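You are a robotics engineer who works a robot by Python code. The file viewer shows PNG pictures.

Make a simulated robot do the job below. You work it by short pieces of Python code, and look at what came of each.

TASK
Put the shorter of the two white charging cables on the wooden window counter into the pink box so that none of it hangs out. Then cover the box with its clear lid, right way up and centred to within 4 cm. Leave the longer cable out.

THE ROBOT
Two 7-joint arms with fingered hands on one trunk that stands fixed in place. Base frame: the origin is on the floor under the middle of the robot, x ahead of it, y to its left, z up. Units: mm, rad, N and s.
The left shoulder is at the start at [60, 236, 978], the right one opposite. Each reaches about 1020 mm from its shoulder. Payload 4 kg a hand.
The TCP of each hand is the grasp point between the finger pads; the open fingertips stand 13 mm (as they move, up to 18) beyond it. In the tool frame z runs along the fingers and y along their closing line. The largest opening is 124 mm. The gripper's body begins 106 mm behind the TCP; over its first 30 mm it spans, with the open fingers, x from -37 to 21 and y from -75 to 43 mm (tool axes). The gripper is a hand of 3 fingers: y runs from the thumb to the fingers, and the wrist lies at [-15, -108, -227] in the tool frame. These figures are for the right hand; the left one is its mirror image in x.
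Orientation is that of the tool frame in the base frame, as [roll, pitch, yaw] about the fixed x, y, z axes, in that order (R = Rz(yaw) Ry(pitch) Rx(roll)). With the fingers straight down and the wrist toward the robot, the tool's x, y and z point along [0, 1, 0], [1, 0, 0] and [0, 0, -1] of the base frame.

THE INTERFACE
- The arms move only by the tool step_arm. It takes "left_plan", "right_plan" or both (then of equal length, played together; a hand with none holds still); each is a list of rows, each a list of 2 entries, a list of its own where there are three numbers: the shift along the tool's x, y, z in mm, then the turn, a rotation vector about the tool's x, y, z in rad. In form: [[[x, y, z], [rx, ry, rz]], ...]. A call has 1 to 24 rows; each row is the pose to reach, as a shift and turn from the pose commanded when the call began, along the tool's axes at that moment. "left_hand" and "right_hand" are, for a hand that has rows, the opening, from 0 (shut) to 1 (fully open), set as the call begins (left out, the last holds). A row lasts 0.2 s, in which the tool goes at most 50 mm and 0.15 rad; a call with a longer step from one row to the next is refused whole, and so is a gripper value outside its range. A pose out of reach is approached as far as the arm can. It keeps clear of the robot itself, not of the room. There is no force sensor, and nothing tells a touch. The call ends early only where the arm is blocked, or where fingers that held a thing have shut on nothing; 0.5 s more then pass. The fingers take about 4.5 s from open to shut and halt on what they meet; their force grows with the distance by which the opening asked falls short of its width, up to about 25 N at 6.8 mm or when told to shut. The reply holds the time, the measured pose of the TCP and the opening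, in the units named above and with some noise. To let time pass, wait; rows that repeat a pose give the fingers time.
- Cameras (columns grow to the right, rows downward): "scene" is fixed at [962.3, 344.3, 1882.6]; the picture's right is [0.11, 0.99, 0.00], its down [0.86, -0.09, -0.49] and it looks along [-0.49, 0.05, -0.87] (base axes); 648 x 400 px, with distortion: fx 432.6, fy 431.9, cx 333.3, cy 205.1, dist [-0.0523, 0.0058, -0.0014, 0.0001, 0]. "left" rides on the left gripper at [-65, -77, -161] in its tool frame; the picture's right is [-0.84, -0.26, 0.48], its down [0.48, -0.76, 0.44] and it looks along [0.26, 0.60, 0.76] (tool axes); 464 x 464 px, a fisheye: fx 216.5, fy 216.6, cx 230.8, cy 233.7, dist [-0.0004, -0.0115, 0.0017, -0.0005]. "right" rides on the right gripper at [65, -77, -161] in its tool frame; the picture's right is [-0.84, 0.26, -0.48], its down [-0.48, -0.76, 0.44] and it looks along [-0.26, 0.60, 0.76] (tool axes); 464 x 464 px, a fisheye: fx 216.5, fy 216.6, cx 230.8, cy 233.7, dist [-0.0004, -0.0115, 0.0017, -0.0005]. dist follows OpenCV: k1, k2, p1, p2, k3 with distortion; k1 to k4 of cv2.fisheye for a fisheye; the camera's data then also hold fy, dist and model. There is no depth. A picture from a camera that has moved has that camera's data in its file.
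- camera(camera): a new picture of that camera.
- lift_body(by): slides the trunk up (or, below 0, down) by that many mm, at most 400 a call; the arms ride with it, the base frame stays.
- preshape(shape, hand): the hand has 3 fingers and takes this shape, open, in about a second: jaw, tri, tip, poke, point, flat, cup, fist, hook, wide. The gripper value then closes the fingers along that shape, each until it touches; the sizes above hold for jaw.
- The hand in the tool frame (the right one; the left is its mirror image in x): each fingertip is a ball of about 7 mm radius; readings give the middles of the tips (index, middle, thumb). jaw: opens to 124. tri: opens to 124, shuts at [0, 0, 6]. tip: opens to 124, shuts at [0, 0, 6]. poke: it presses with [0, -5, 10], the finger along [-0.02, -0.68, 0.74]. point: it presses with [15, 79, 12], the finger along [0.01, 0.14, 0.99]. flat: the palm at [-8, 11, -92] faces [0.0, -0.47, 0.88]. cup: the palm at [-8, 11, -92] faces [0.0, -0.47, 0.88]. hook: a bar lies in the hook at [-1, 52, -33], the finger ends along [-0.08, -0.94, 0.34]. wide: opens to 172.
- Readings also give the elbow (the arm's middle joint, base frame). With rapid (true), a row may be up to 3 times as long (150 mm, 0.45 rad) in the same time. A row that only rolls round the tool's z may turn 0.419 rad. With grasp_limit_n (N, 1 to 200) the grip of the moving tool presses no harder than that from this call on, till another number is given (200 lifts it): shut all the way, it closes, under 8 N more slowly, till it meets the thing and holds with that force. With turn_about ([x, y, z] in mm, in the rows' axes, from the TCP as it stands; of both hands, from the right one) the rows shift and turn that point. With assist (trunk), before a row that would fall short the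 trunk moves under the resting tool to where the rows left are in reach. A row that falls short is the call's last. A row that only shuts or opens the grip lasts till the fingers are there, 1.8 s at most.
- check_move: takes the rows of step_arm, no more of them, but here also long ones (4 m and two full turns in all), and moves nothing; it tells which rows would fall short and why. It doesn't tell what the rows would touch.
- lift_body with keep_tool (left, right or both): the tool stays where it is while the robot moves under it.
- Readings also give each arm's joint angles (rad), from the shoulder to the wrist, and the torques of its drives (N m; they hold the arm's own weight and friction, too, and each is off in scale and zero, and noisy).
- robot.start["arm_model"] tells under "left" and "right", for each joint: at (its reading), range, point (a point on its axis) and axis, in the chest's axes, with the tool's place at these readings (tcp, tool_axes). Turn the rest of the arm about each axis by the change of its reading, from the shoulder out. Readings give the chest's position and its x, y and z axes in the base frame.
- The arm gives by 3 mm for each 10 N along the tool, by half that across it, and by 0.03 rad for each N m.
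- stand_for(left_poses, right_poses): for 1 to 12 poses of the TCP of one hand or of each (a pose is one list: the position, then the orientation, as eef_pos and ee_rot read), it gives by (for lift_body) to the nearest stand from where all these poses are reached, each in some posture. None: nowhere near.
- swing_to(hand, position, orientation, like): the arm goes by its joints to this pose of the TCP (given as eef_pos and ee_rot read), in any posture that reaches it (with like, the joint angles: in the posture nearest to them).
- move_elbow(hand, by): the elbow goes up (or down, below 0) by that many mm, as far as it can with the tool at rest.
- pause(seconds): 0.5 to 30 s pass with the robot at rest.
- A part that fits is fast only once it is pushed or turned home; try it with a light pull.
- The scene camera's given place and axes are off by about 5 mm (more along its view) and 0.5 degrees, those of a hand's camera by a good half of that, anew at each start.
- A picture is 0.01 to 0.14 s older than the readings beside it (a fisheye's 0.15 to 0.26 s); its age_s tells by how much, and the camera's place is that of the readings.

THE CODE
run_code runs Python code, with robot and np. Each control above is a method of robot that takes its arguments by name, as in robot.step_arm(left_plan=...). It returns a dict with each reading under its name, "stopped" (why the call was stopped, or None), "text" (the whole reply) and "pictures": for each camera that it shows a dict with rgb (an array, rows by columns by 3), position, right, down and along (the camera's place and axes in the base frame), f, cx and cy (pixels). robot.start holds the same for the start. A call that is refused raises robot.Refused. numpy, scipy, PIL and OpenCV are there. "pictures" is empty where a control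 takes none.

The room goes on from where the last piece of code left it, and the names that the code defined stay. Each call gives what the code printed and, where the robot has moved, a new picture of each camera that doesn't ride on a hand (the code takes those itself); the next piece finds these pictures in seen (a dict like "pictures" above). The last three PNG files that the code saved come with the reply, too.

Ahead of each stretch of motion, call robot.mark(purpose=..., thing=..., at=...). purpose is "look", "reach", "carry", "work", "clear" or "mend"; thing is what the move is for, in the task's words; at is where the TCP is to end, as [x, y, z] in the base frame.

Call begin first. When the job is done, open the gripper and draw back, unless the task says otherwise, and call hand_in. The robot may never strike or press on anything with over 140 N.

Request:
begin()

```text
The code runs in /workdir/runs/start0.
clock: 0.0
left_eef_pos: [497.1, 524.8, 1082.1]
left_ee_rot: [-3.141, -0.001, 1.569]
left_grip_width: 123.9
left_shape: jaw
left_fingertips: [[-8.4, 69.3, 4.8], [8.6, 68.7, 5.1], [0.1, -69.2, 2.5]]
left_joint angles: [0.442, -0.106, -0.031, 1.737, 0.04, 0.789, -0.609]
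left_joint torques: [-2.49, -11.63, 2.74, -9.31, 0.23, -0.46, -0.01]
left_elbow: [56.2, 374.4, 1358.5]
right_eef_pos: [580.5, 19.2, 1132.8]
right_ee_rot: [-3.14, 0.002, 1.571]
right_grip_width: 124.0
right_shape: jaw
right_fingertips: [[8.3, 69.1, 4.3], [-9.5, 69.0, 4.7], [0.3, -68.9, 2.5]]
right_joint angles: [-0.88, 0.372, -0.223, 1.527, -0.672, 1.005, 0.864]
right_joint torques: [-4.2, -13.04, 2.17, -9.21, -0.35, -0.64, 0.05]
right_elbow: [182.4, -232.5, 1360.1]
trunk travel left (down, up): [-341.0, 249.0]
chest position: [1.6, 1.0, 978.4]
chest axes: [[1.0, 0.0004, -0.0013], [-0.0004, 1.0, -0.001], [0.0013, 0.001, 1.0]]
at 0 s; pictures: scene
```

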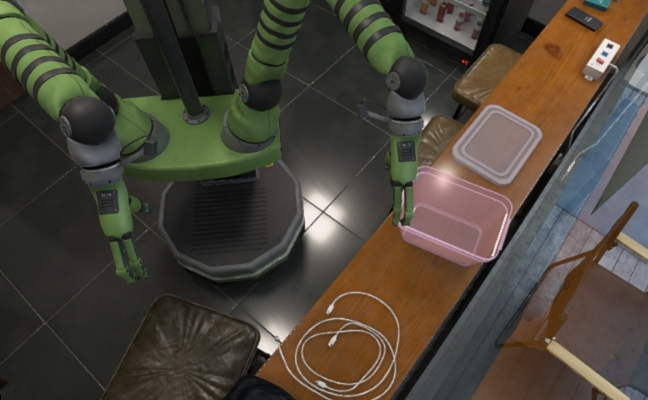

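```python
from PIL import Image
import cv2, json
print(robot.start.keys())
print(robot.start['text'])
print(robot.start['arm_model'])
pics={}
for c in ['scene','left','right']:
    r=robot.camera(camera=c)
    p=r['pictures'][c]; pics[c]=p
    print(c,{k:v for k,v in p.items() if k!='rgb'})
    im=Image.fromarray(p['rgb']); im=im.resize((im.width*2,im.height*2),Image.LANCZOS); im.save(c+'0.png')
```

```text
dict_keys(['stopped', 'text', 'clock', 'left_eef_pos', 'left_ee_rot', 'left_grip_width', 'left_shape', 'left_fingertips', 'left_joint angles', 'left_joint torques', 'left_elbow', 'right_eef_pos', 'right_ee_rot', 'right_grip_width', 'right_shape', 'right_fingertips', 'right_joint angles', 'right_joint torques', 'right_elbow', 'trunk travel left (down, up)', 'chest position', 'chest axes', 'pictures', 'arm_model'])
clock: 0.0
left_eef_pos: [497.1, 524.8, 1082.1]
left_ee_rot: [-3.141, -0.001, 1.569]
left_grip_width: 123.9
left_shape: jaw
left_fingertips: [[-8.4, 69.3, 4.8], [8.6, 68.7, 5.1], [0.1, -69.2, 2.5]]
left_joint angles: [0.442, -0.106, -0.031, 1.737, 0.04, 0.789, -0.609]
left_joint torques: [-2.49, -11.63, 2.74, -9.31, 0.23, -0.46, -0.01]
left_elbow: [56.2, 374.4, 1358.5]
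right_eef_pos: [580.5, 19.2, 1132.8]
right_ee_rot: [-3.14, 0.002, 1.571]
right_grip_width: 124.0
right_shape: jaw
right_fingertips: [[8.3, 69.1, 4.3], [-9.5, 69.0, 4.7], [0.3, -68.9, 2.5]]
right_joint angles: [-0.88, 0.372, -0.223, 1.527, -0.672, 1.005, 0.864]
right_joint torques: [-4.2, -13.04, 2.17, -9.21, -0.35, -0.64, 0.05]
right_elbow: [182.4, -232.5, 1360.1]
trunk travel left (down, up): [-341.0, 249.0]
chest position: [1.6, 1.0, 978.4]
chest axes: [[1.0, 0.0004, -0.0013], [-0.0004, 1.0, -0.001], [0.0013, 0.001, 1.0]]
{'left': {'at': [0.44174, -0.10699, -0.03176, 1.73695, 0.03927, 0.78959, -0.60964], 'range': [[-2.25147, 2.25147], [-1.46608, 2.05949], [-2.56563, 2.56563], [0.03491, 2.56563], [-2.86234, 2.86234], [-2.00713, 2.00713], [-3.00197, 3.00197]], 'point': [[59.0, 175.8, -161.1], [58.8, 234.6, 0.6], [47.1, 270.0, 113.9], [54.6, 370.9, 376.1], [162.3, 433.8, 387.6], [386.7, 536.7, 334.5], [429.0, 536.8, 278.7]], 'axis': [[-0.0012, 0.342, 0.9397], [-0.4271, 0.8495, -0.3097], [0.0977, -0.2971, -0.9498], [-0.4555, 0.8352, -0.3081], [-0.8888, -0.4073, 0.2101], [-0.4572, 0.82, -0.3444], [-0.603, -0.0012, 0.7977]], 'slides': [False, False, False, False, False, False, False], 'tcp': [494.7, 521.9, 107.9], 'tool_axes': [[-0.0004, 1.0, 0.0012], [1.0, 0.0004, 0.0015], [0.0015, 0.0012, -1.0]]}, 'right': {'at': [-0.8793, 0.37106, -0.2241, 1.52734, -0.6723, 1.00479, 0.86411], 'range': [[-2.25147, 2.25147], [-1.46608, 2.05949], [-2.56563, 2.56563], [0.03491, 2.56563], [-2.86234, 2.86234], [-2.00713, 2.00713], [-3.00197, 3.00197]], 'point': [[59.0, -177.4, -161.5], [58.8, -236.6, 0.1], [86.2, -243.5, 116.0], [179.7, -234.3, 380.9], [277.8, -161.3, 407.7], [469.8, 0.9, 383.3], [512.0, 1.0, 327.5]], 'axis': [[0.0012, 0.3438, -0.939], [-0.7705, 0.5989, 0.2183], [0.23, -0.0581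, 0.9715], [-0.6191, 0.7614, 0.1922], [0.7602, 0.6425, -0.0967], [-0.6072, 0.6494, -0.4578], [0.6029, 0.0012, -0.7978]], 'slides': [False, False, False, False, False, False, False], 'tcp': [577.7, 16.3, 156.7], 'tool_axes': [[-0.0006, 1.0, 0.0011], [1.0, 0.0006, 0.0013], [0.0013, 0.0011, -1.0]]}}
scene {'position': array([ 962.3,  344.3, 1882.6]), 'right': array([0.1091, 0.994 , 0.    ]), 'down': array([ 0.8643, -0.0949, -0.4939]), 'along': array([-0.491 ,  0.0539, -0.8695]), 'f': 432.6, 'cx': 333.3, 'cy': 205.1, 'fy': 431.9, 'dist': array([-0.0523,  0.0058, -0.0014,  0.0001,  0.    ]), 'model': 'radial', 'age_s': 0.108}
left {'position': array([ 420.5,  459.4, 1243.5]), 'right': array([-0.2562, -0.8381, -0.4816]), 'down': array([-0.7615,  0.4819, -0.4334]), 'along': array([ 0.5953,  0.2556, -0.7618]), 'f': 216.5, 'cx': 230.8, 'cy': 233.7, 'fy': 216.6, 'dist': array([-0.0004, -0.0115,  0.0017, -0.0005]), 'model': 'fisheye', 'age_s': 0.229}
right {'position': array([ 503.4,   81.7, 1294.5]), 'right': array([ 0.2585, -0.8371,  0.4823]), 'down': array([-0.7595, -0.4846, -0.434 ]), 'along': array([ 0.597 , -0.2541, -0.7609]), 'f': 216.5, 'cx': 230.8, 'cy': 233.7, 'fy': 216.6, 'dist': array([-0.0004, -0.0115,  0.0017, -0.0005]), 'model': 'fisheye', 'age_s': 0.187}
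at 0 s; pictures: scene0.png, left0.png, right0.png
```

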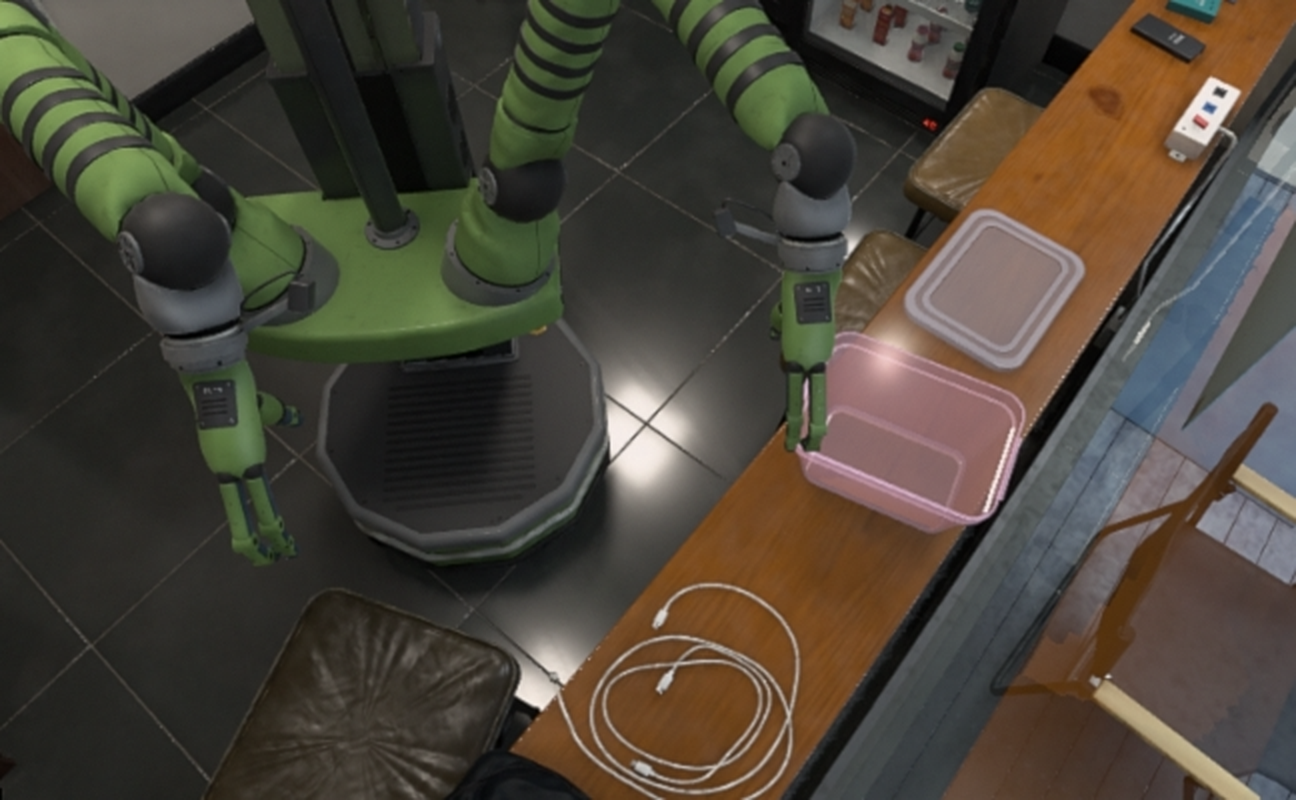

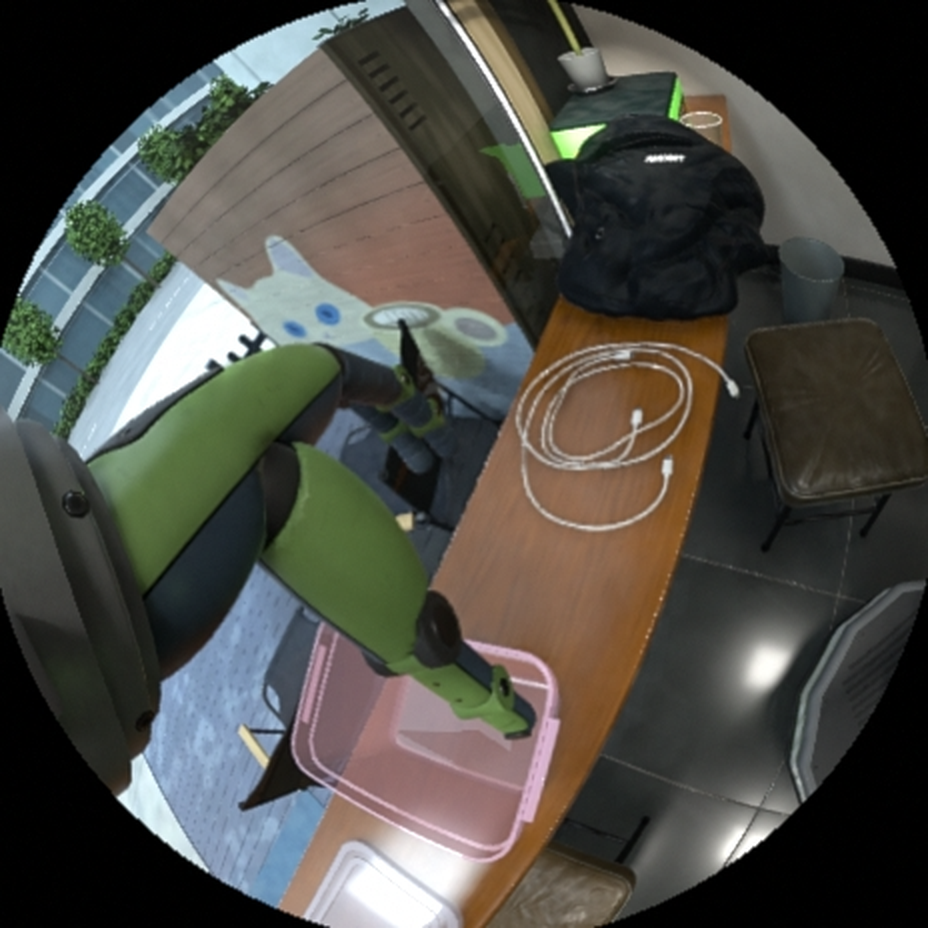

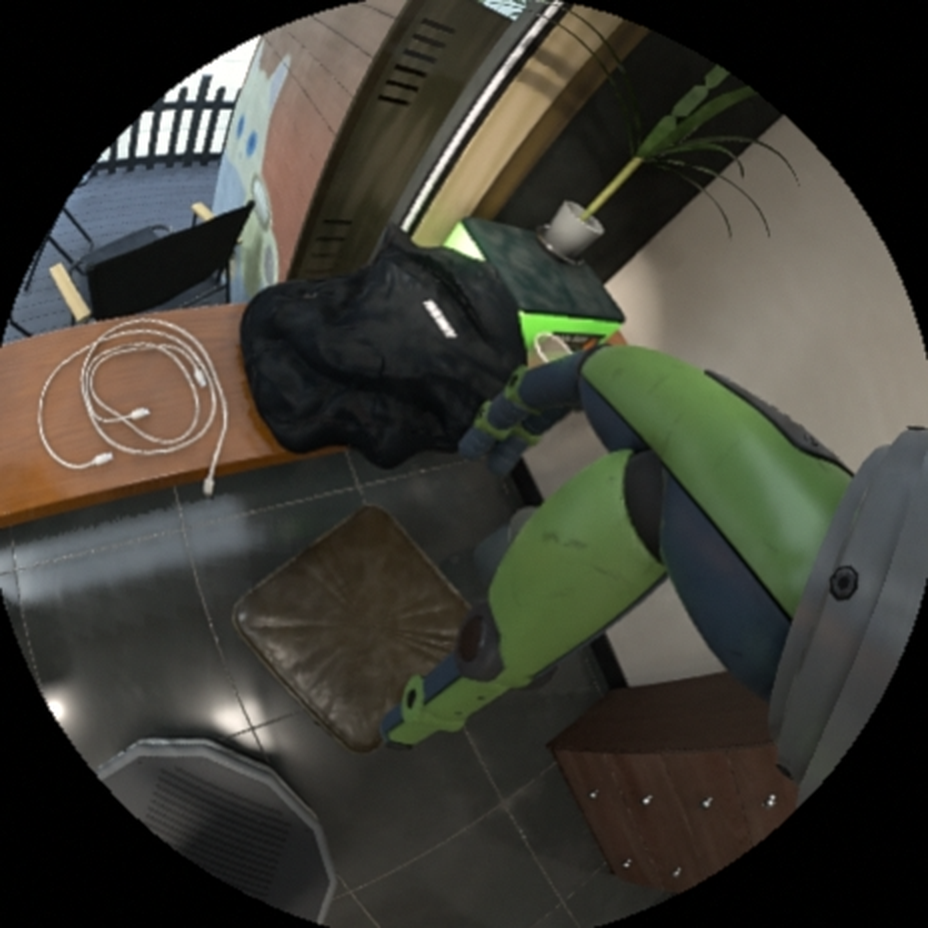

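```python
from scipy.spatial.transform import Rotation as Rot
def Kof(p): return np.array([[p['f'],0,p['cx']],[0,p['fy'],p['cy']],[0,0,1.]])
def Rof(p): return np.stack([p['right'],p['down'],p['along']],1)
def ray(p,uv):
    uv=np.array(uv,float).reshape(-1,1,2)
    if p['model']=='fisheye':
        q=(uv[:,0]-[p['cx'],p['cy']])/[p['f'],p['fy']]
        td=np.linalg.norm(q,axis=1); th=td.copy(); k=p['dist']
        for i in range(20):
            th=td/(1+k[0]*th**2+k[1]*th**4+k[2]*th**6+k[3]*th**8)
        d=np.c_[q/np.maximum(td,1e-9)[:,None]*np.sin(th)[:,None],np.cos(th)]
    else:
        q=cv2.undistortPoints(uv,Kof(p),np.array(p['dist']))[:,0]
        d=np.c_[q,np.ones(len(q))]
    d=d@Rof(p).T
    return d/np.linalg.norm(d,axis=1)[:,None]
def proj(p,X):
    X=np.array(X,float).reshape(-1,3)
    c=(X-p['position'])@Rof(p)
    if p['model']=='fisheye':
        r=np.linalg.norm(c[:,:2],axis=1); th=np.arctan2(r,c[:,2]); k=p['dist']
        td=th*(1+k[0]*th**2+k[1]*th**4+k[2]*th**6+k[3]*th**8)
        q=c[:,:2]/np.maximum(r,1e-9)[:,None]*td[:,None]
    else:
        q=c[:,:2]/c[:,2:]; k1,k2,p1,p2,k3=p['dist']; r2=(q**2).sum(1); x,y=q.T
        s=1+k1*r2+k2*r2**2+k3*r2**3
        q=np.c_[x*s+2*p1*x*y+p2*(r2+2*x*x), y*s+p1*(r2+2*y*y)+2*p2*x*y]
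    return q*[p['f'],p['fy']]+[p['cx'],p['cy']]
def onz(p,uv,z):
    d=ray(p,uv); t=(z-p['position'][2])/d[:,2]
    return p['position']+d*t[:,None]
def tri(obs):
    A=np.zeros((3,3));b=np.zeros(3)
    for p,uv in obs:
        d=ray(p,uv)[0]; M=np.eye(3)-np.outer(d,d); A+=M;b+=M@p['position']
    X=np.linalg.solve(A,b)
    return X,[np.round(proj(p,X)[0]-uv,1) for p,uv in obs]
def crop(p,x0,y0,x1,y1,s,name,grid=20):
    im=cv2.resize(p['rgb'][y0:y1,x0:x1],None,fx=s,fy=s,interpolation=cv2.INTER_CUBIC)
    im=np.ascontiguousarray(im)
    if grid:
        for x in range((x0//grid+1)*grid,x1,grid):
            X=int((x-x0+.5)*s); cv2.line(im,(X,0),(X,8),(255,255,0),1); cv2.putText(im,str(x),(X-12,20),0,0.4,(255,255,0),1)
        for y in range((y0//grid+1)*grid,y1,grid):
            Y=int((y-y0+.5)*s); cv2.line(im,(0,Y),(8,Y),(255,255,0),1); cv2.putText(im,str(y),(10,Y+4),0,0.4,(255,255,0),1)
    Image.fromarray(im).save(name)
crop(pics['scene'],260,280,420,400,7,'a.png')
crop(pics['left'],245,155,385,275,8,'b.png')
crop(pics['right'],5,145,135,260,8,'c.png')
for s,l,r in [((660,619),(667,467),(103,458)),((664,683),(637,419),(140,412)),((643,768),(625,354),(199,378)),((553,678),(733,388),(209,487))]:
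    print(tri([(pics[k],np.array(u)/2-.25) for k,u in zip(['scene','left','right'],(s,l,r))]))
```

```text
(array([643.54168608, 371.46223338, 756.98706627]), [array([0.6, 1. ]), array([ 1.6, -0.1]), array([-0.8, -0.3])])
(array([726.85999889, 368.83804932, 756.54978879]), [array([1., 1.]), array([ 1.4, -0.8]), array([-1. ,  0.3])])
(array([825.5204503 , 329.77883561, 760.66032068]), [array([-0. ,  0.7]), array([1.3, 0.6]), array([-0.4, -1.1])])
(array([700.80420031, 224.93340765, 736.18363446]), [array([0.5, 1.1]), array([1.8, 0.3]), array([-0.7, -0.9])])
at 0 s; pictures: a.png, b.png, c.png
```

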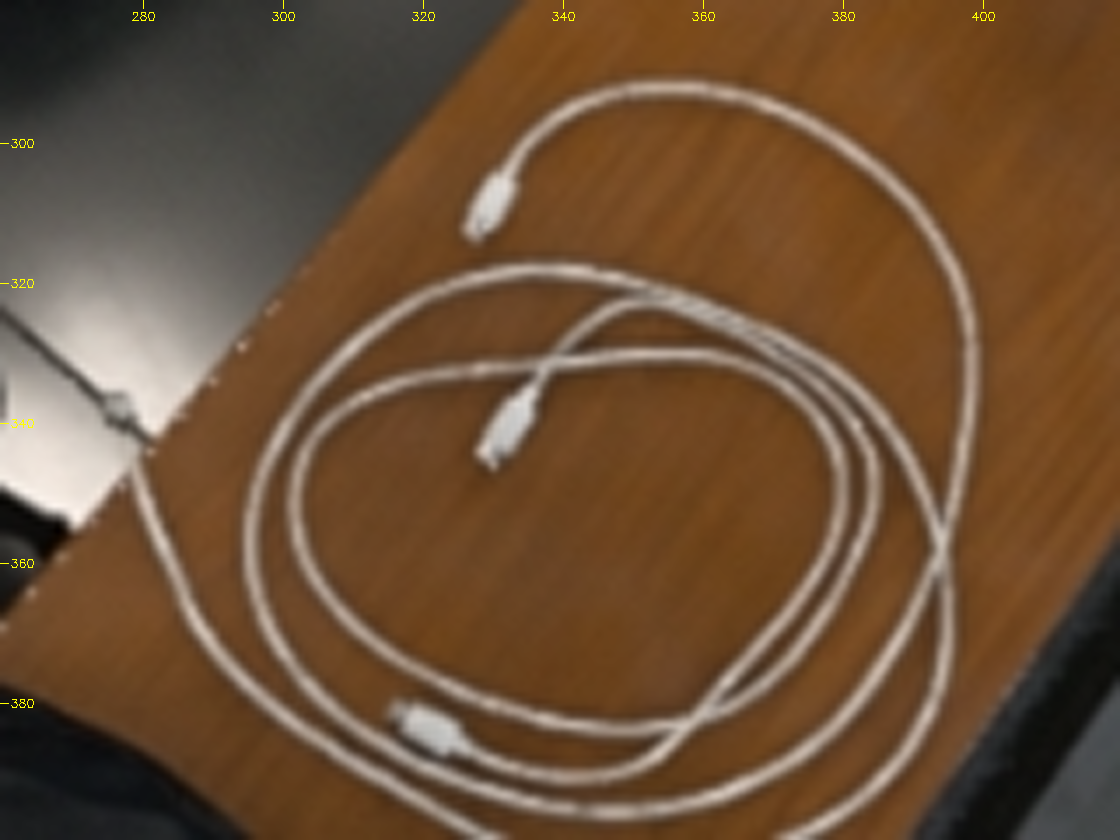

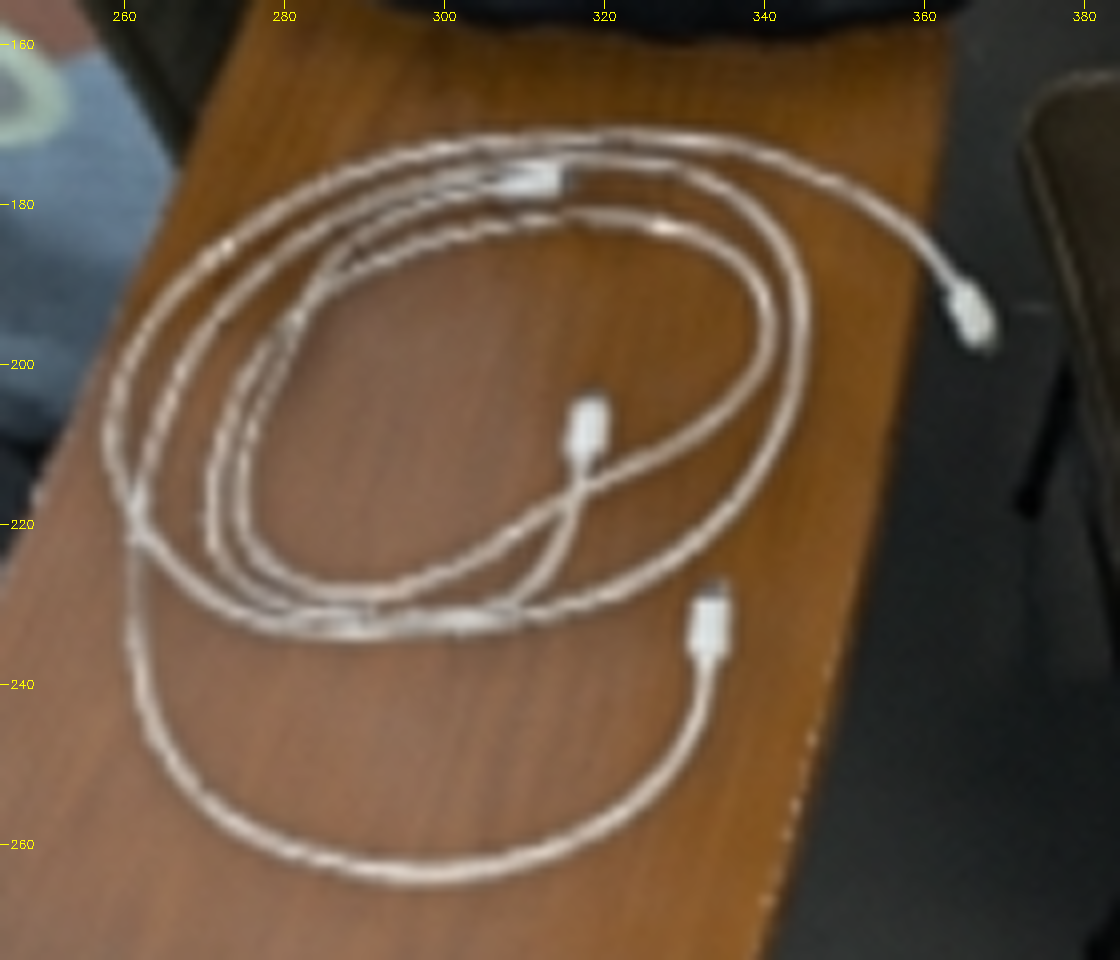

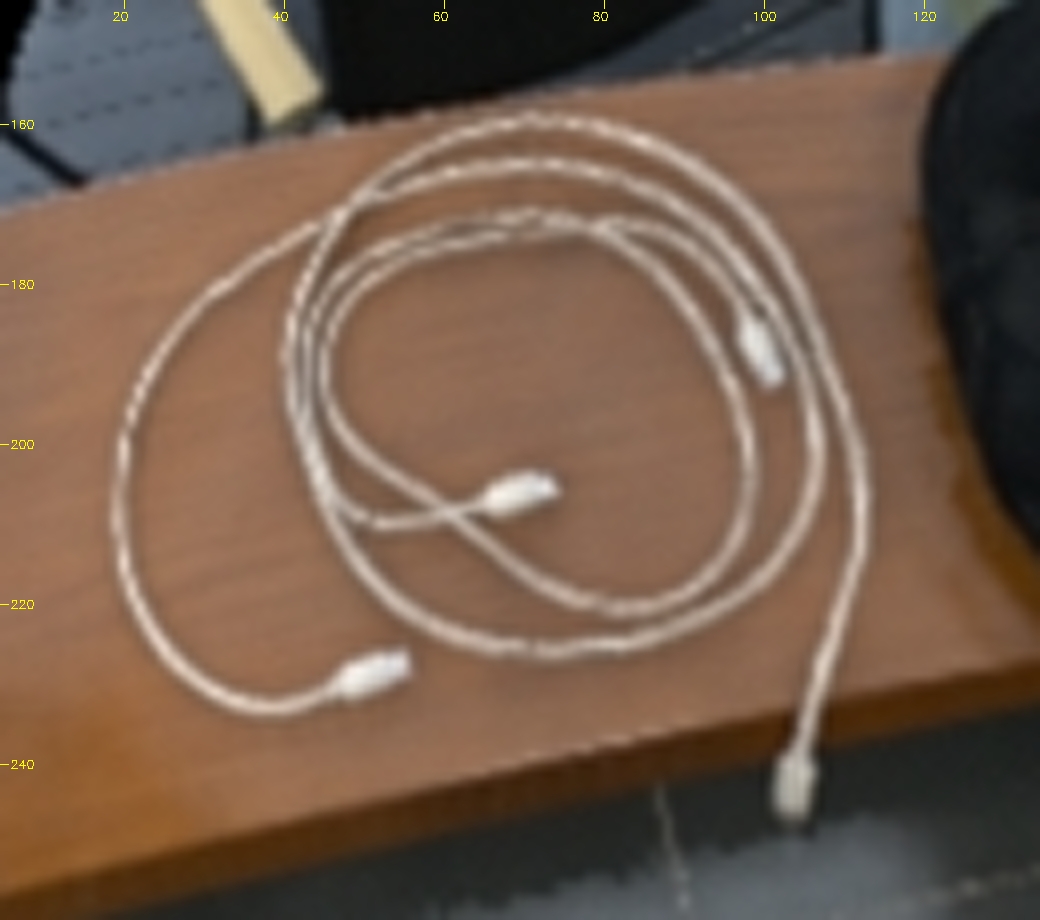

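```python
def avg(c,n=8):
    acc=0
    for i in range(n):
        p=robot.camera(camera=c)['pictures'][c]; acc=acc+p['rgb'].astype(float)
    p=dict(p); p['rgb']=(acc/n+.5).astype(np.uint8); return p
for c in pics: pics[c]=avg(c)
def top(p,x0,x1,y0,y1,z,s,name=None,grid=50):
    # picture: right = +y, down = +x
    xs=np.arange(x0,x1,1/s); ys=np.arange(y0,y1,1/s)
    X,Y=np.meshgrid(xs,ys,indexing='ij')
    uv=proj(p,np.c_[X.ravel(),Y.ravel(),np.full(X.size,z)]).astype(np.float32)
    im=cv2.remap(p['rgb'],uv[:,0].reshape(X.shape),uv[:,1].reshape(X.shape),cv2.INTER_CUBIC)
    if grid:
        for x in range(int(x0//grid+1)*grid,int(x1),grid):
            cv2.putText(im,'x%d'%x,(2,int((x-x0)*s)+4),0,0.4,(255,255,0),1)
            for y in range(int(y0//grid+1)*grid,int(y1),grid):
                cv2.drawMarker(im,(int((y-y0)*s),int((x-x0)*s)),(0,255,255),0,5,1)
        for y in range(int(y0//grid+1)*grid,int(y1),grid):
            cv2.putText(im,'y%d'%y,(int((y-y0)*s)-15,12),0,0.4,(255,255,0),1)
    if name: Image.fromarray(im).save(name)
    return im
top(pics['scene'],580,920,190,560,755,2.7,'a.png')
top(pics['left'],580,920,190,560,755,2.7,'b.png')
top(pics['scene'],-100,950,150,1200,752,1,'c.png');
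```

```text
at 0 s; pictures: a.png, b.png, c.png
```

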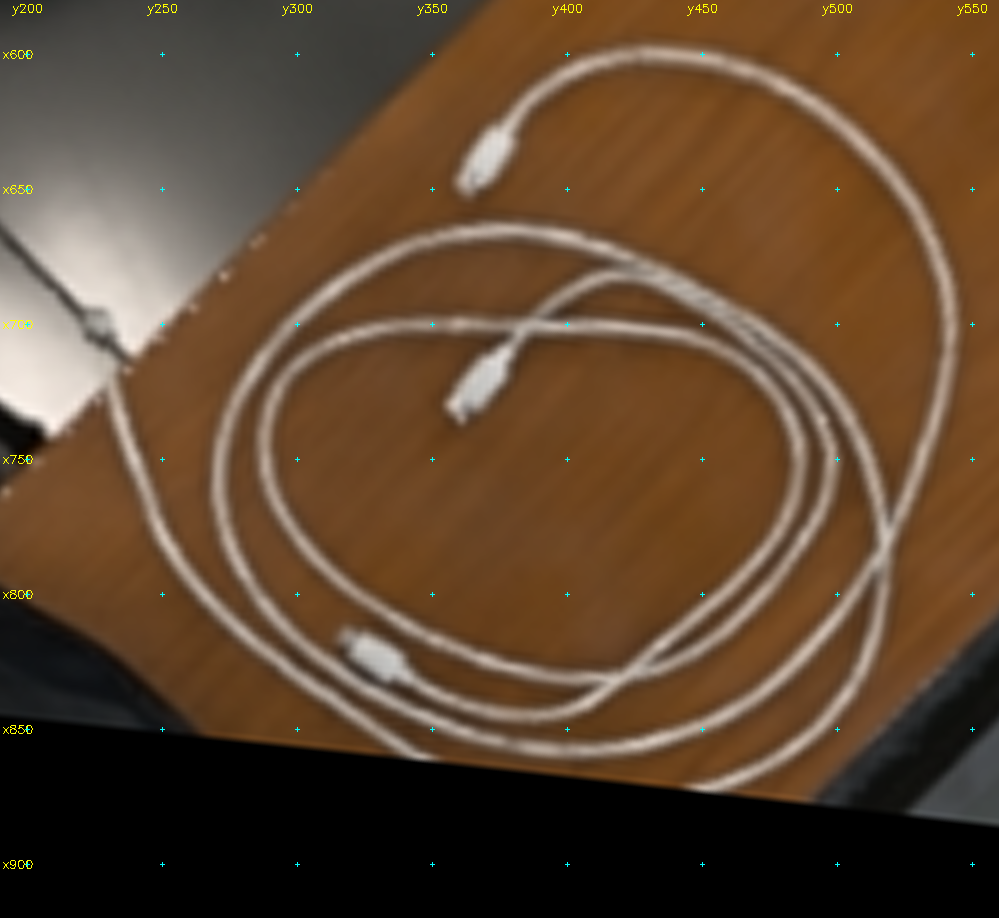

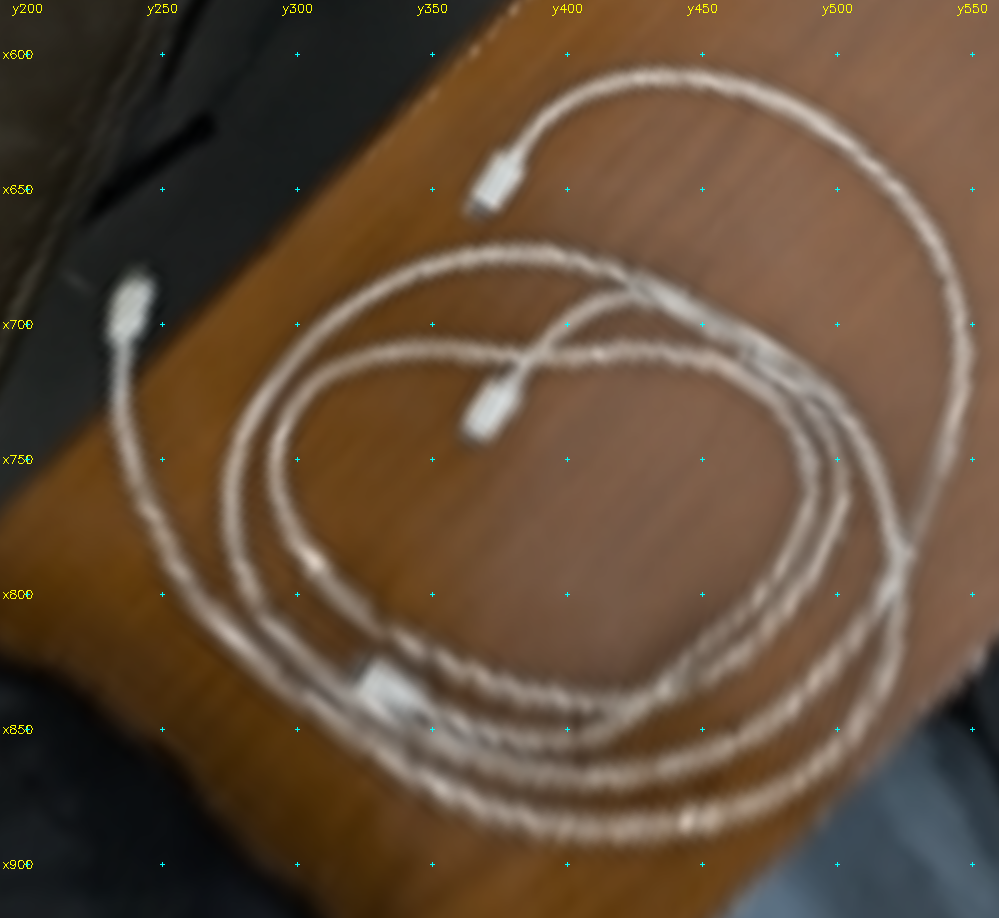

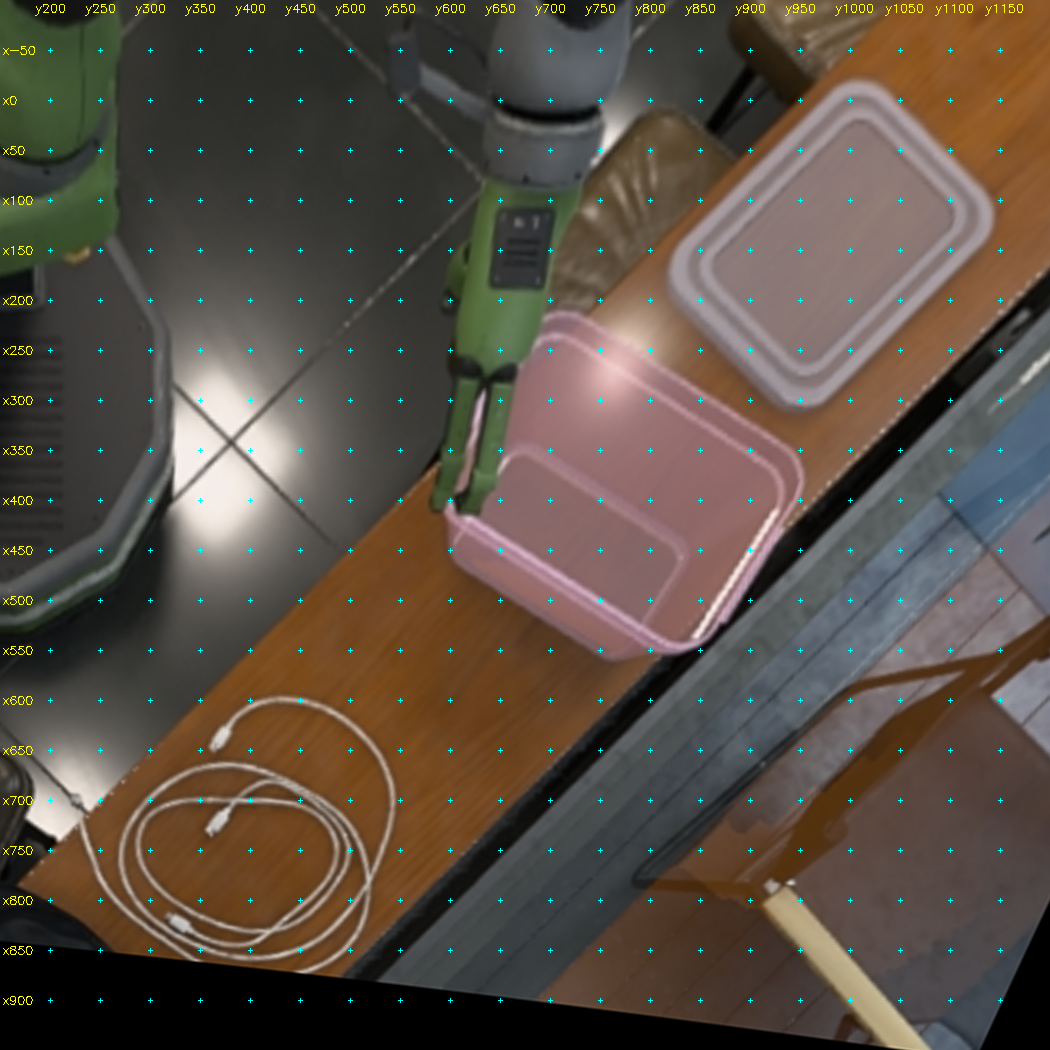

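```python
crop(pics['scene'],440,95,555,195,9,'a.png',10)
crop(pics['scene'],385,155,525,275,8,'b.png',10)
crop(pics['left'],130,300,300,464,6,'c.png',10)
```

```text
at 0 s; pictures: a.png, b.png, c.png
```

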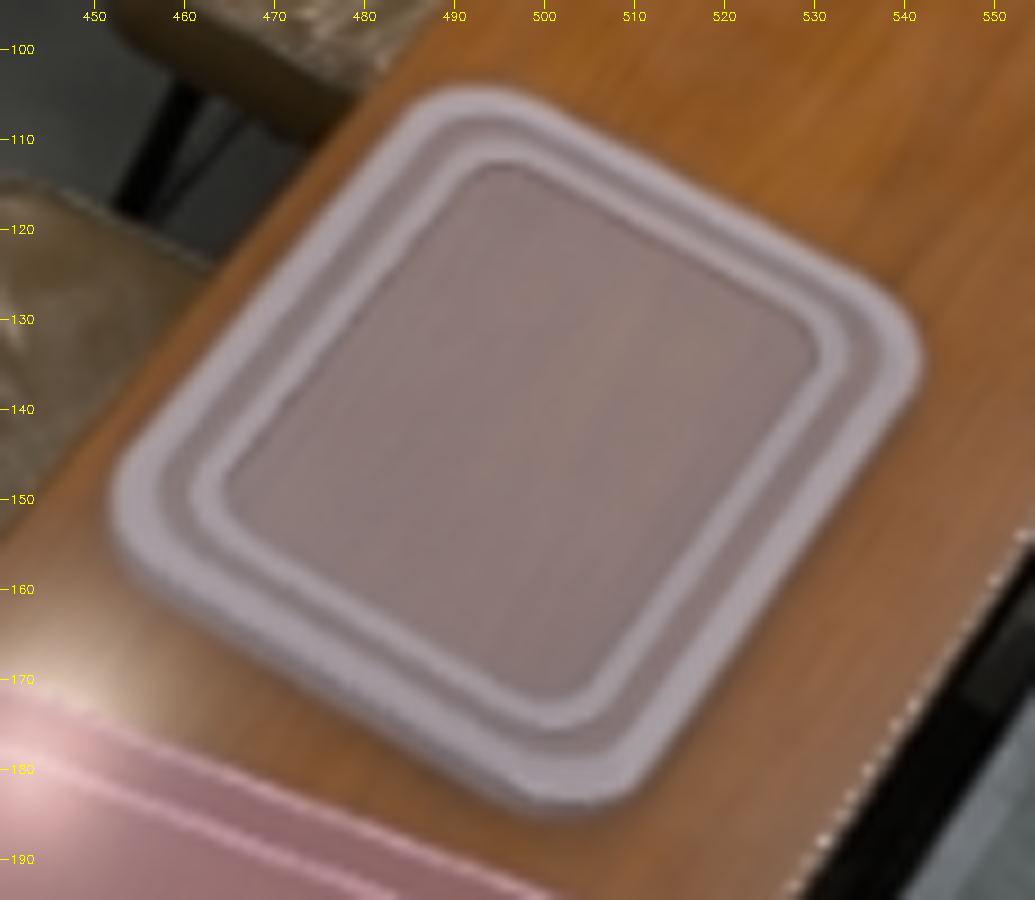

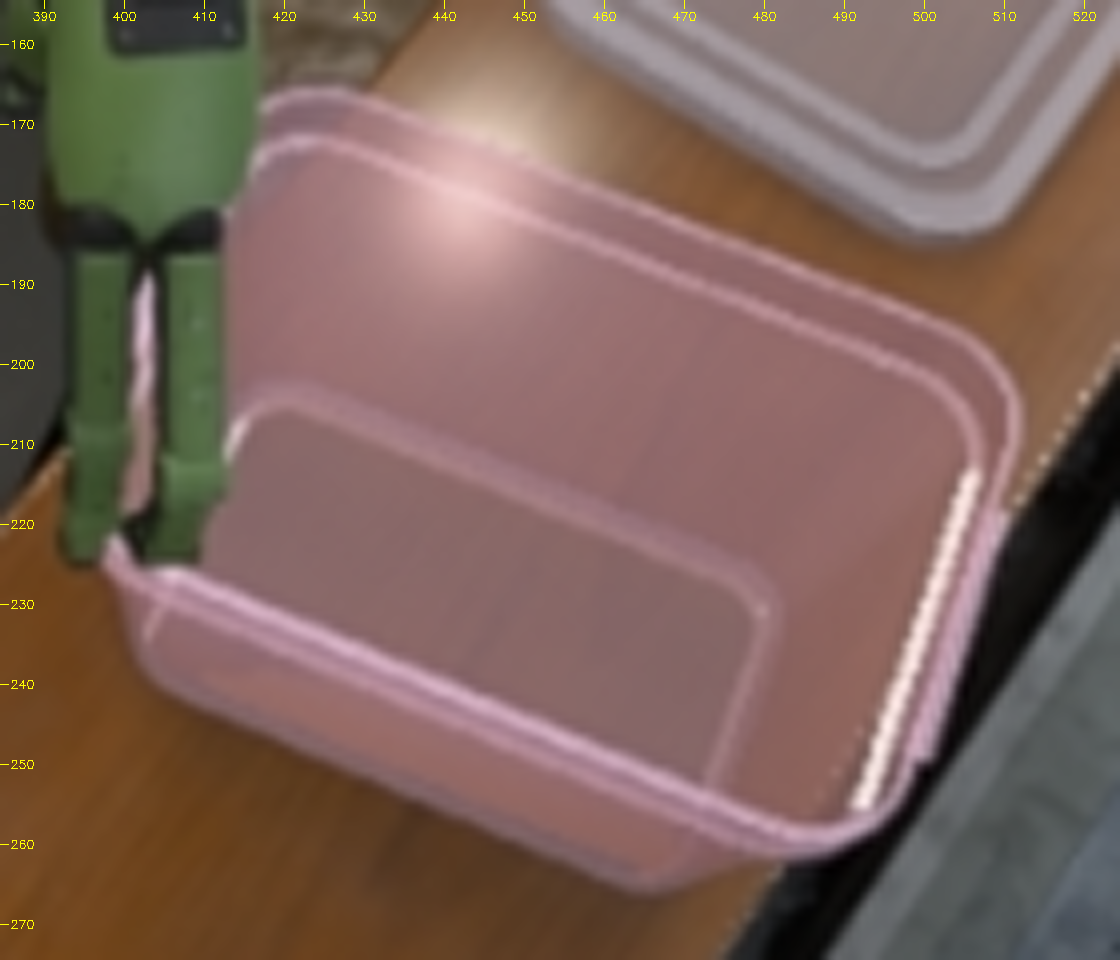

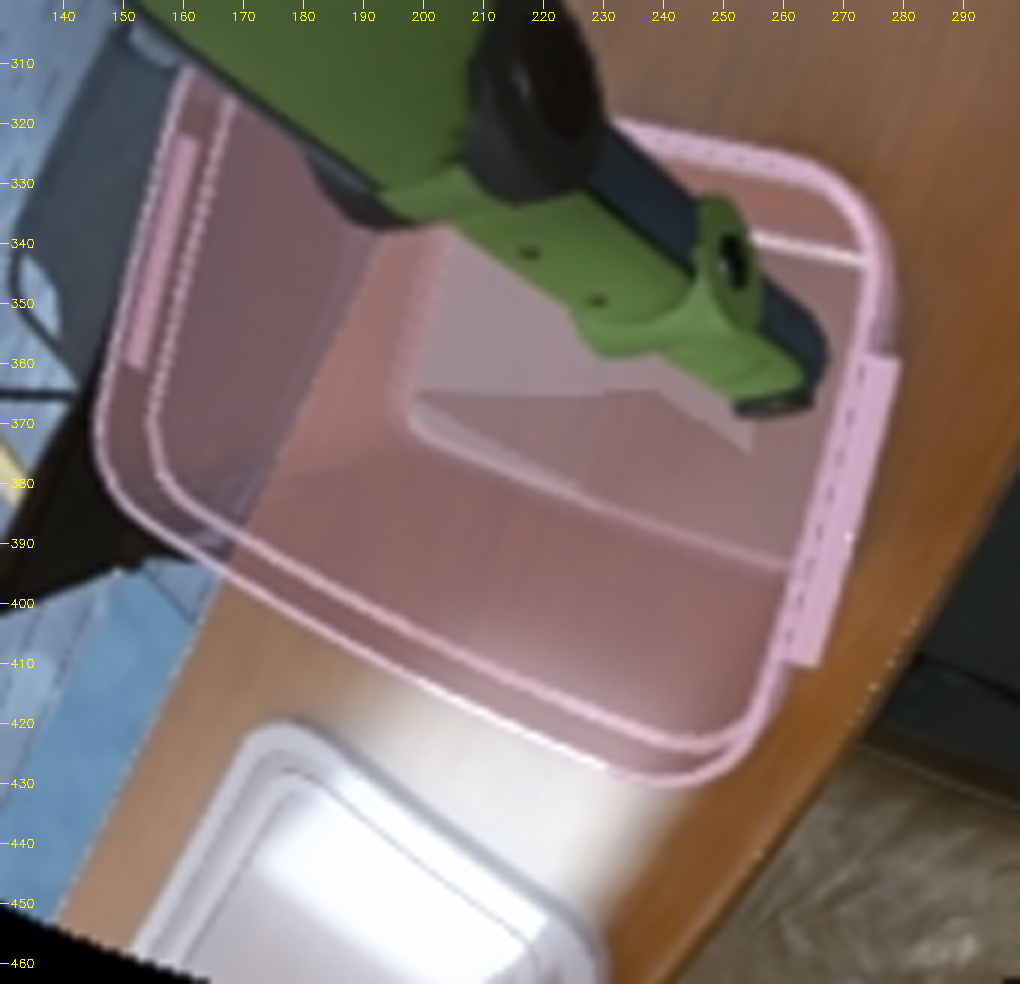

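```python
S=pics['scene'];L=pics['left']
for s,l in [((510.3,201),(147.5,380)),((421,166.3),(248,428))]:
    print(tri([(S,s),(L,l)]))
ims=[]
for z in (880,900):
    a=top(S,280,640,530,920,z,1.4); b=top(L,280,640,530,920,z,1.4)
    ims.append(np.hstack([a,b]))
Image.fromarray(np.vstack(ims)).save('a.png')

def Rdown(yaw):  # fingers down, tool y along azimuth yaw
    y=np.array([np.cos(yaw),np.sin(yaw),0]); z=np.array([0,0,-1.]); return np.stack([np.cross(y,z),y,z],1)
def eul(R): return Rot.from_matrix(R).as_euler('xyz')
def Rm(e): return Rot.from_euler('xyz',e).as_matrix()
cmd={h:[np.array(robot.start[h+'_eef_pos'],float),Rm(robot.start[h+'_ee_rot'])] for h in ('left','right')}
rs=[robot.camera(camera='scene') for i in range(10)]
print(rs[0].keys())
print([r.get('left_eef_pos') for r in rs]); print([r.get('left_ee_rot') for r in rs])
```

```text
(array([445.76608864, 873.2894437 , 899.17857331]), [array([ 0. , -0.1]), array([ 0.1, -0.1])])
(array([318.78773623, 653.85018378, 906.68662592]), [array([-0.9,  1. ]), array([-1.6,  1.4])])
dict_keys(['stopped', 'text', 'taken', 'pictures'])
[None, None, None, None, None, None, None, None, None, None]
[None, None, None, None, None, None, None, None, None, None]
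at 0 s; pictures: a.png
```

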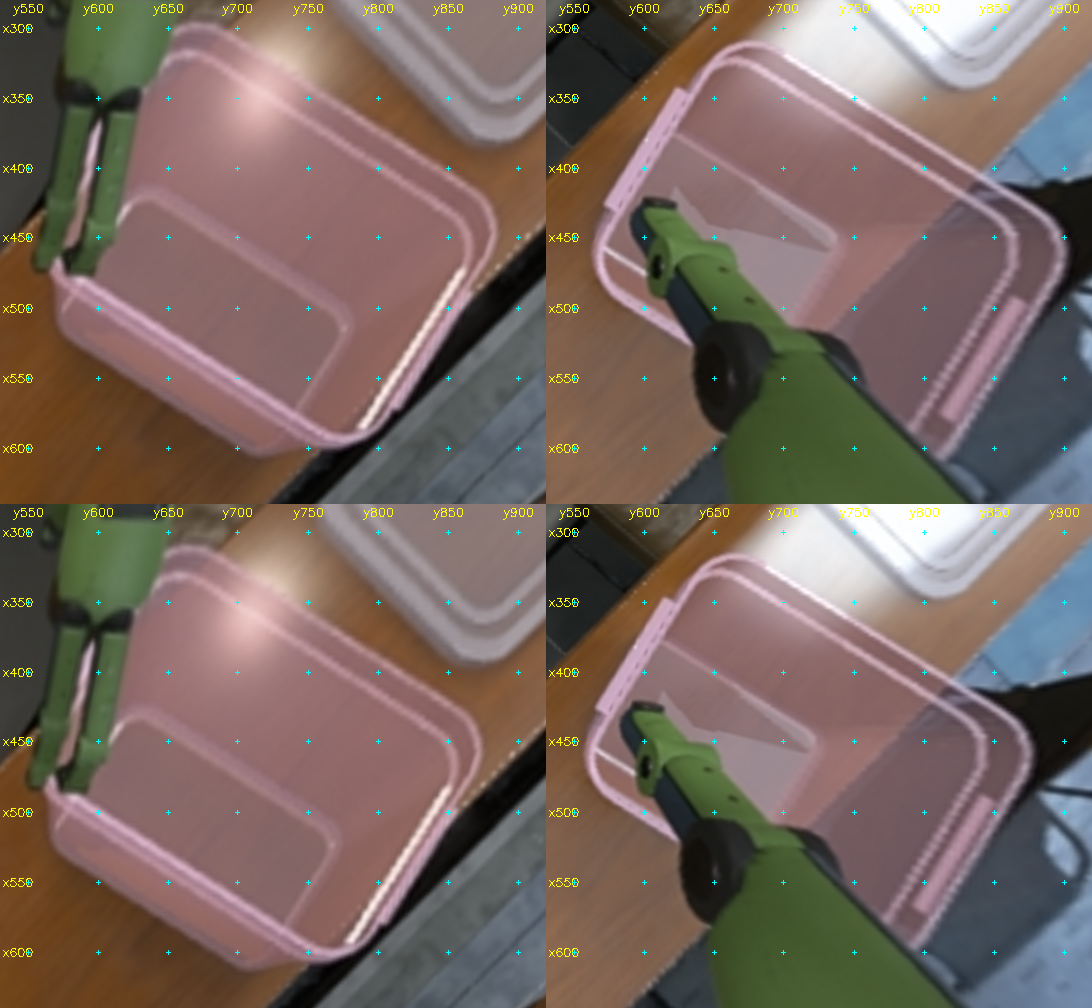

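```python
from scipy.spatial.transform import Slerp
from scipy.interpolate import PchipInterpolator, CubicSpline
cmd['left'][1]=Rdown(0); cmd['right'][1]=Rdown(0)
log=[]
def path(h,wps,n=None,v=40,w=0.12,ease=True):
    P=[cmd[h][0]]+[np.array(p,float) for p,R in wps]; Rs=[cmd[h][1]]+[R for p,R in wps]
    c=[0]
    for i in range(1,len(P)):
        c.append(c[-1]+max(np.linalg.norm(P[i]-P[i-1])/v,Rot.from_matrix(Rs[i-1].T@Rs[i]).magnitude()/w,1e-3))
    c=np.array(c)
    if n is None: n=int(np.ceil(c[-1]*(1.25 if ease else 1)))+(1 if ease else 0)
    u=np.arange(1,n+1)/n
    if ease:
        a=0.2; vm=1/(1-a)
        u=np.where(u<a,vm*u**2/(2*a),np.where(u>1-a,1-vm*(1-u)**2/(2*a),vm*(u-a/2)))
    s=np.clip(u*c[-1],0,c[-1])
    pos=PchipInterpolator(c,np.array(P))(s); rr=Slerp(c,Rot.from_matrix(Rs))(s).as_matrix()
    return list(zip(pos,rr))
def rows(h,poses):
    p0,R0=cmd[h]
    return [[(R0.T@(p-p0)).tolist(),Rot.from_matrix(R0.T@R).as_rotvec().tolist()] for p,R in poses]
def show(r,h='left'):
    print('t',r['clock'],'stopped',r['stopped'],'pos',r[h+'_eef_pos'],'cmd',np.round(cmd[h][0],1),'rot err',np.round(Rot.from_matrix(Rm(r[h+'_ee_rot'])@cmd[h][1].T).as_rotvec(),4),'w',r[h+'_grip_width'])
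    print('  tips',r[h+'_fingertips'],'\n  q',r[h+'_joint angles'],'tau',r[h+'_joint torques'],'elbow',r[h+'_elbow'],'chest',r['chest position'])
def run(h,poses,g=None,**kw):
    global last
    for i in range(0,len(poses),24):
        ch=poses[i:i+24]
        a={h+'_plan':rows(h,ch)}
        if g is not None: a[h+'_hand']=g
        r=robot.step_arm(**a,**kw); last=r; log.append(r)
        cmd[h]=[np.array(ch[-1][0],float),ch[-1][1]]
        show(r,h)
        if r['stopped']: print(r['text']); break
    return r
def chk(h,poses):
    k=np.unique(np.linspace(0,len(poses)-1,min(24,len(poses))).round().astype(int))
    print(robot.check_move(**{h+'_plan':rows(h,[poses[i] for i in k])})['text'])
Rg=Rdown(np.radians(45))
pp=path('left',[((775,455,870),Rg)],n=17)
chk('left',pp+[(np.array([803,470,765.]),Rg)])
```

```text
every row is in reach
left fingertips at the last pose, as now bent (base frame): [[857.0, 512.0, 763.0], [845.0, 524.0, 763.0], [754.0, 420.0, 766.0]]
at 0 s; pictures: scene
```

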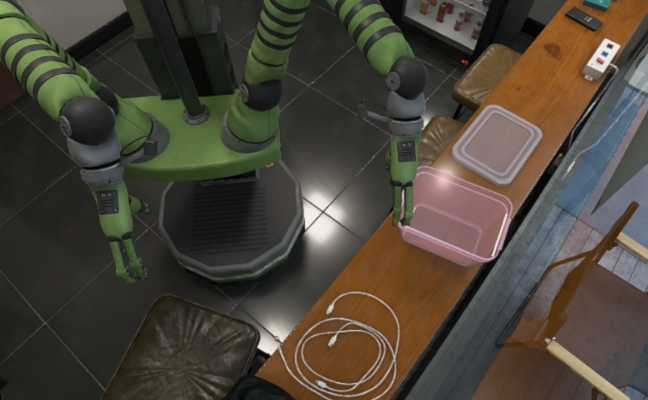

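```python
robot.mark(purpose='reach',thing='the shorter white charging cable',at=[803,470,765])
r=run('left',pp,g=0.27)
V=[(robot.start,pics['left'])]
def look(r):
    p=avg('left',6); V.append((r,p)); return p
p=look(r)
Image.fromarray(p['rgb']).resize((928,928),Image.LANCZOS).save('a.png')
top(p,580,920,190,560,755,2.7,'b.png');print(p['position'])
```

```text
t 4.7 stopped None pos [773.0, 451.1, 872.3] cmd [775. 455. 870.] rot err [ 0.0031  0.004  -0.0002] w 34.8
  tips [[-8.3, 24.2, 5.6], [9.0, 24.2, 5.2], [-0.1, -25.6, 8.1]] 
  q [0.007, 0.688, -0.246, 1.325, -0.88, 0.67, 1.127] tau [-8.61, -23.55, 0.89, -8.87, -0.48, -0.16, -0.02] elbow [344.2, 346.7, 1236.5] chest [1.8, -0.2, 977.6]
[ 766.   353.1 1031.5]
at 5 s; pictures: scene, a.png, b.png
```

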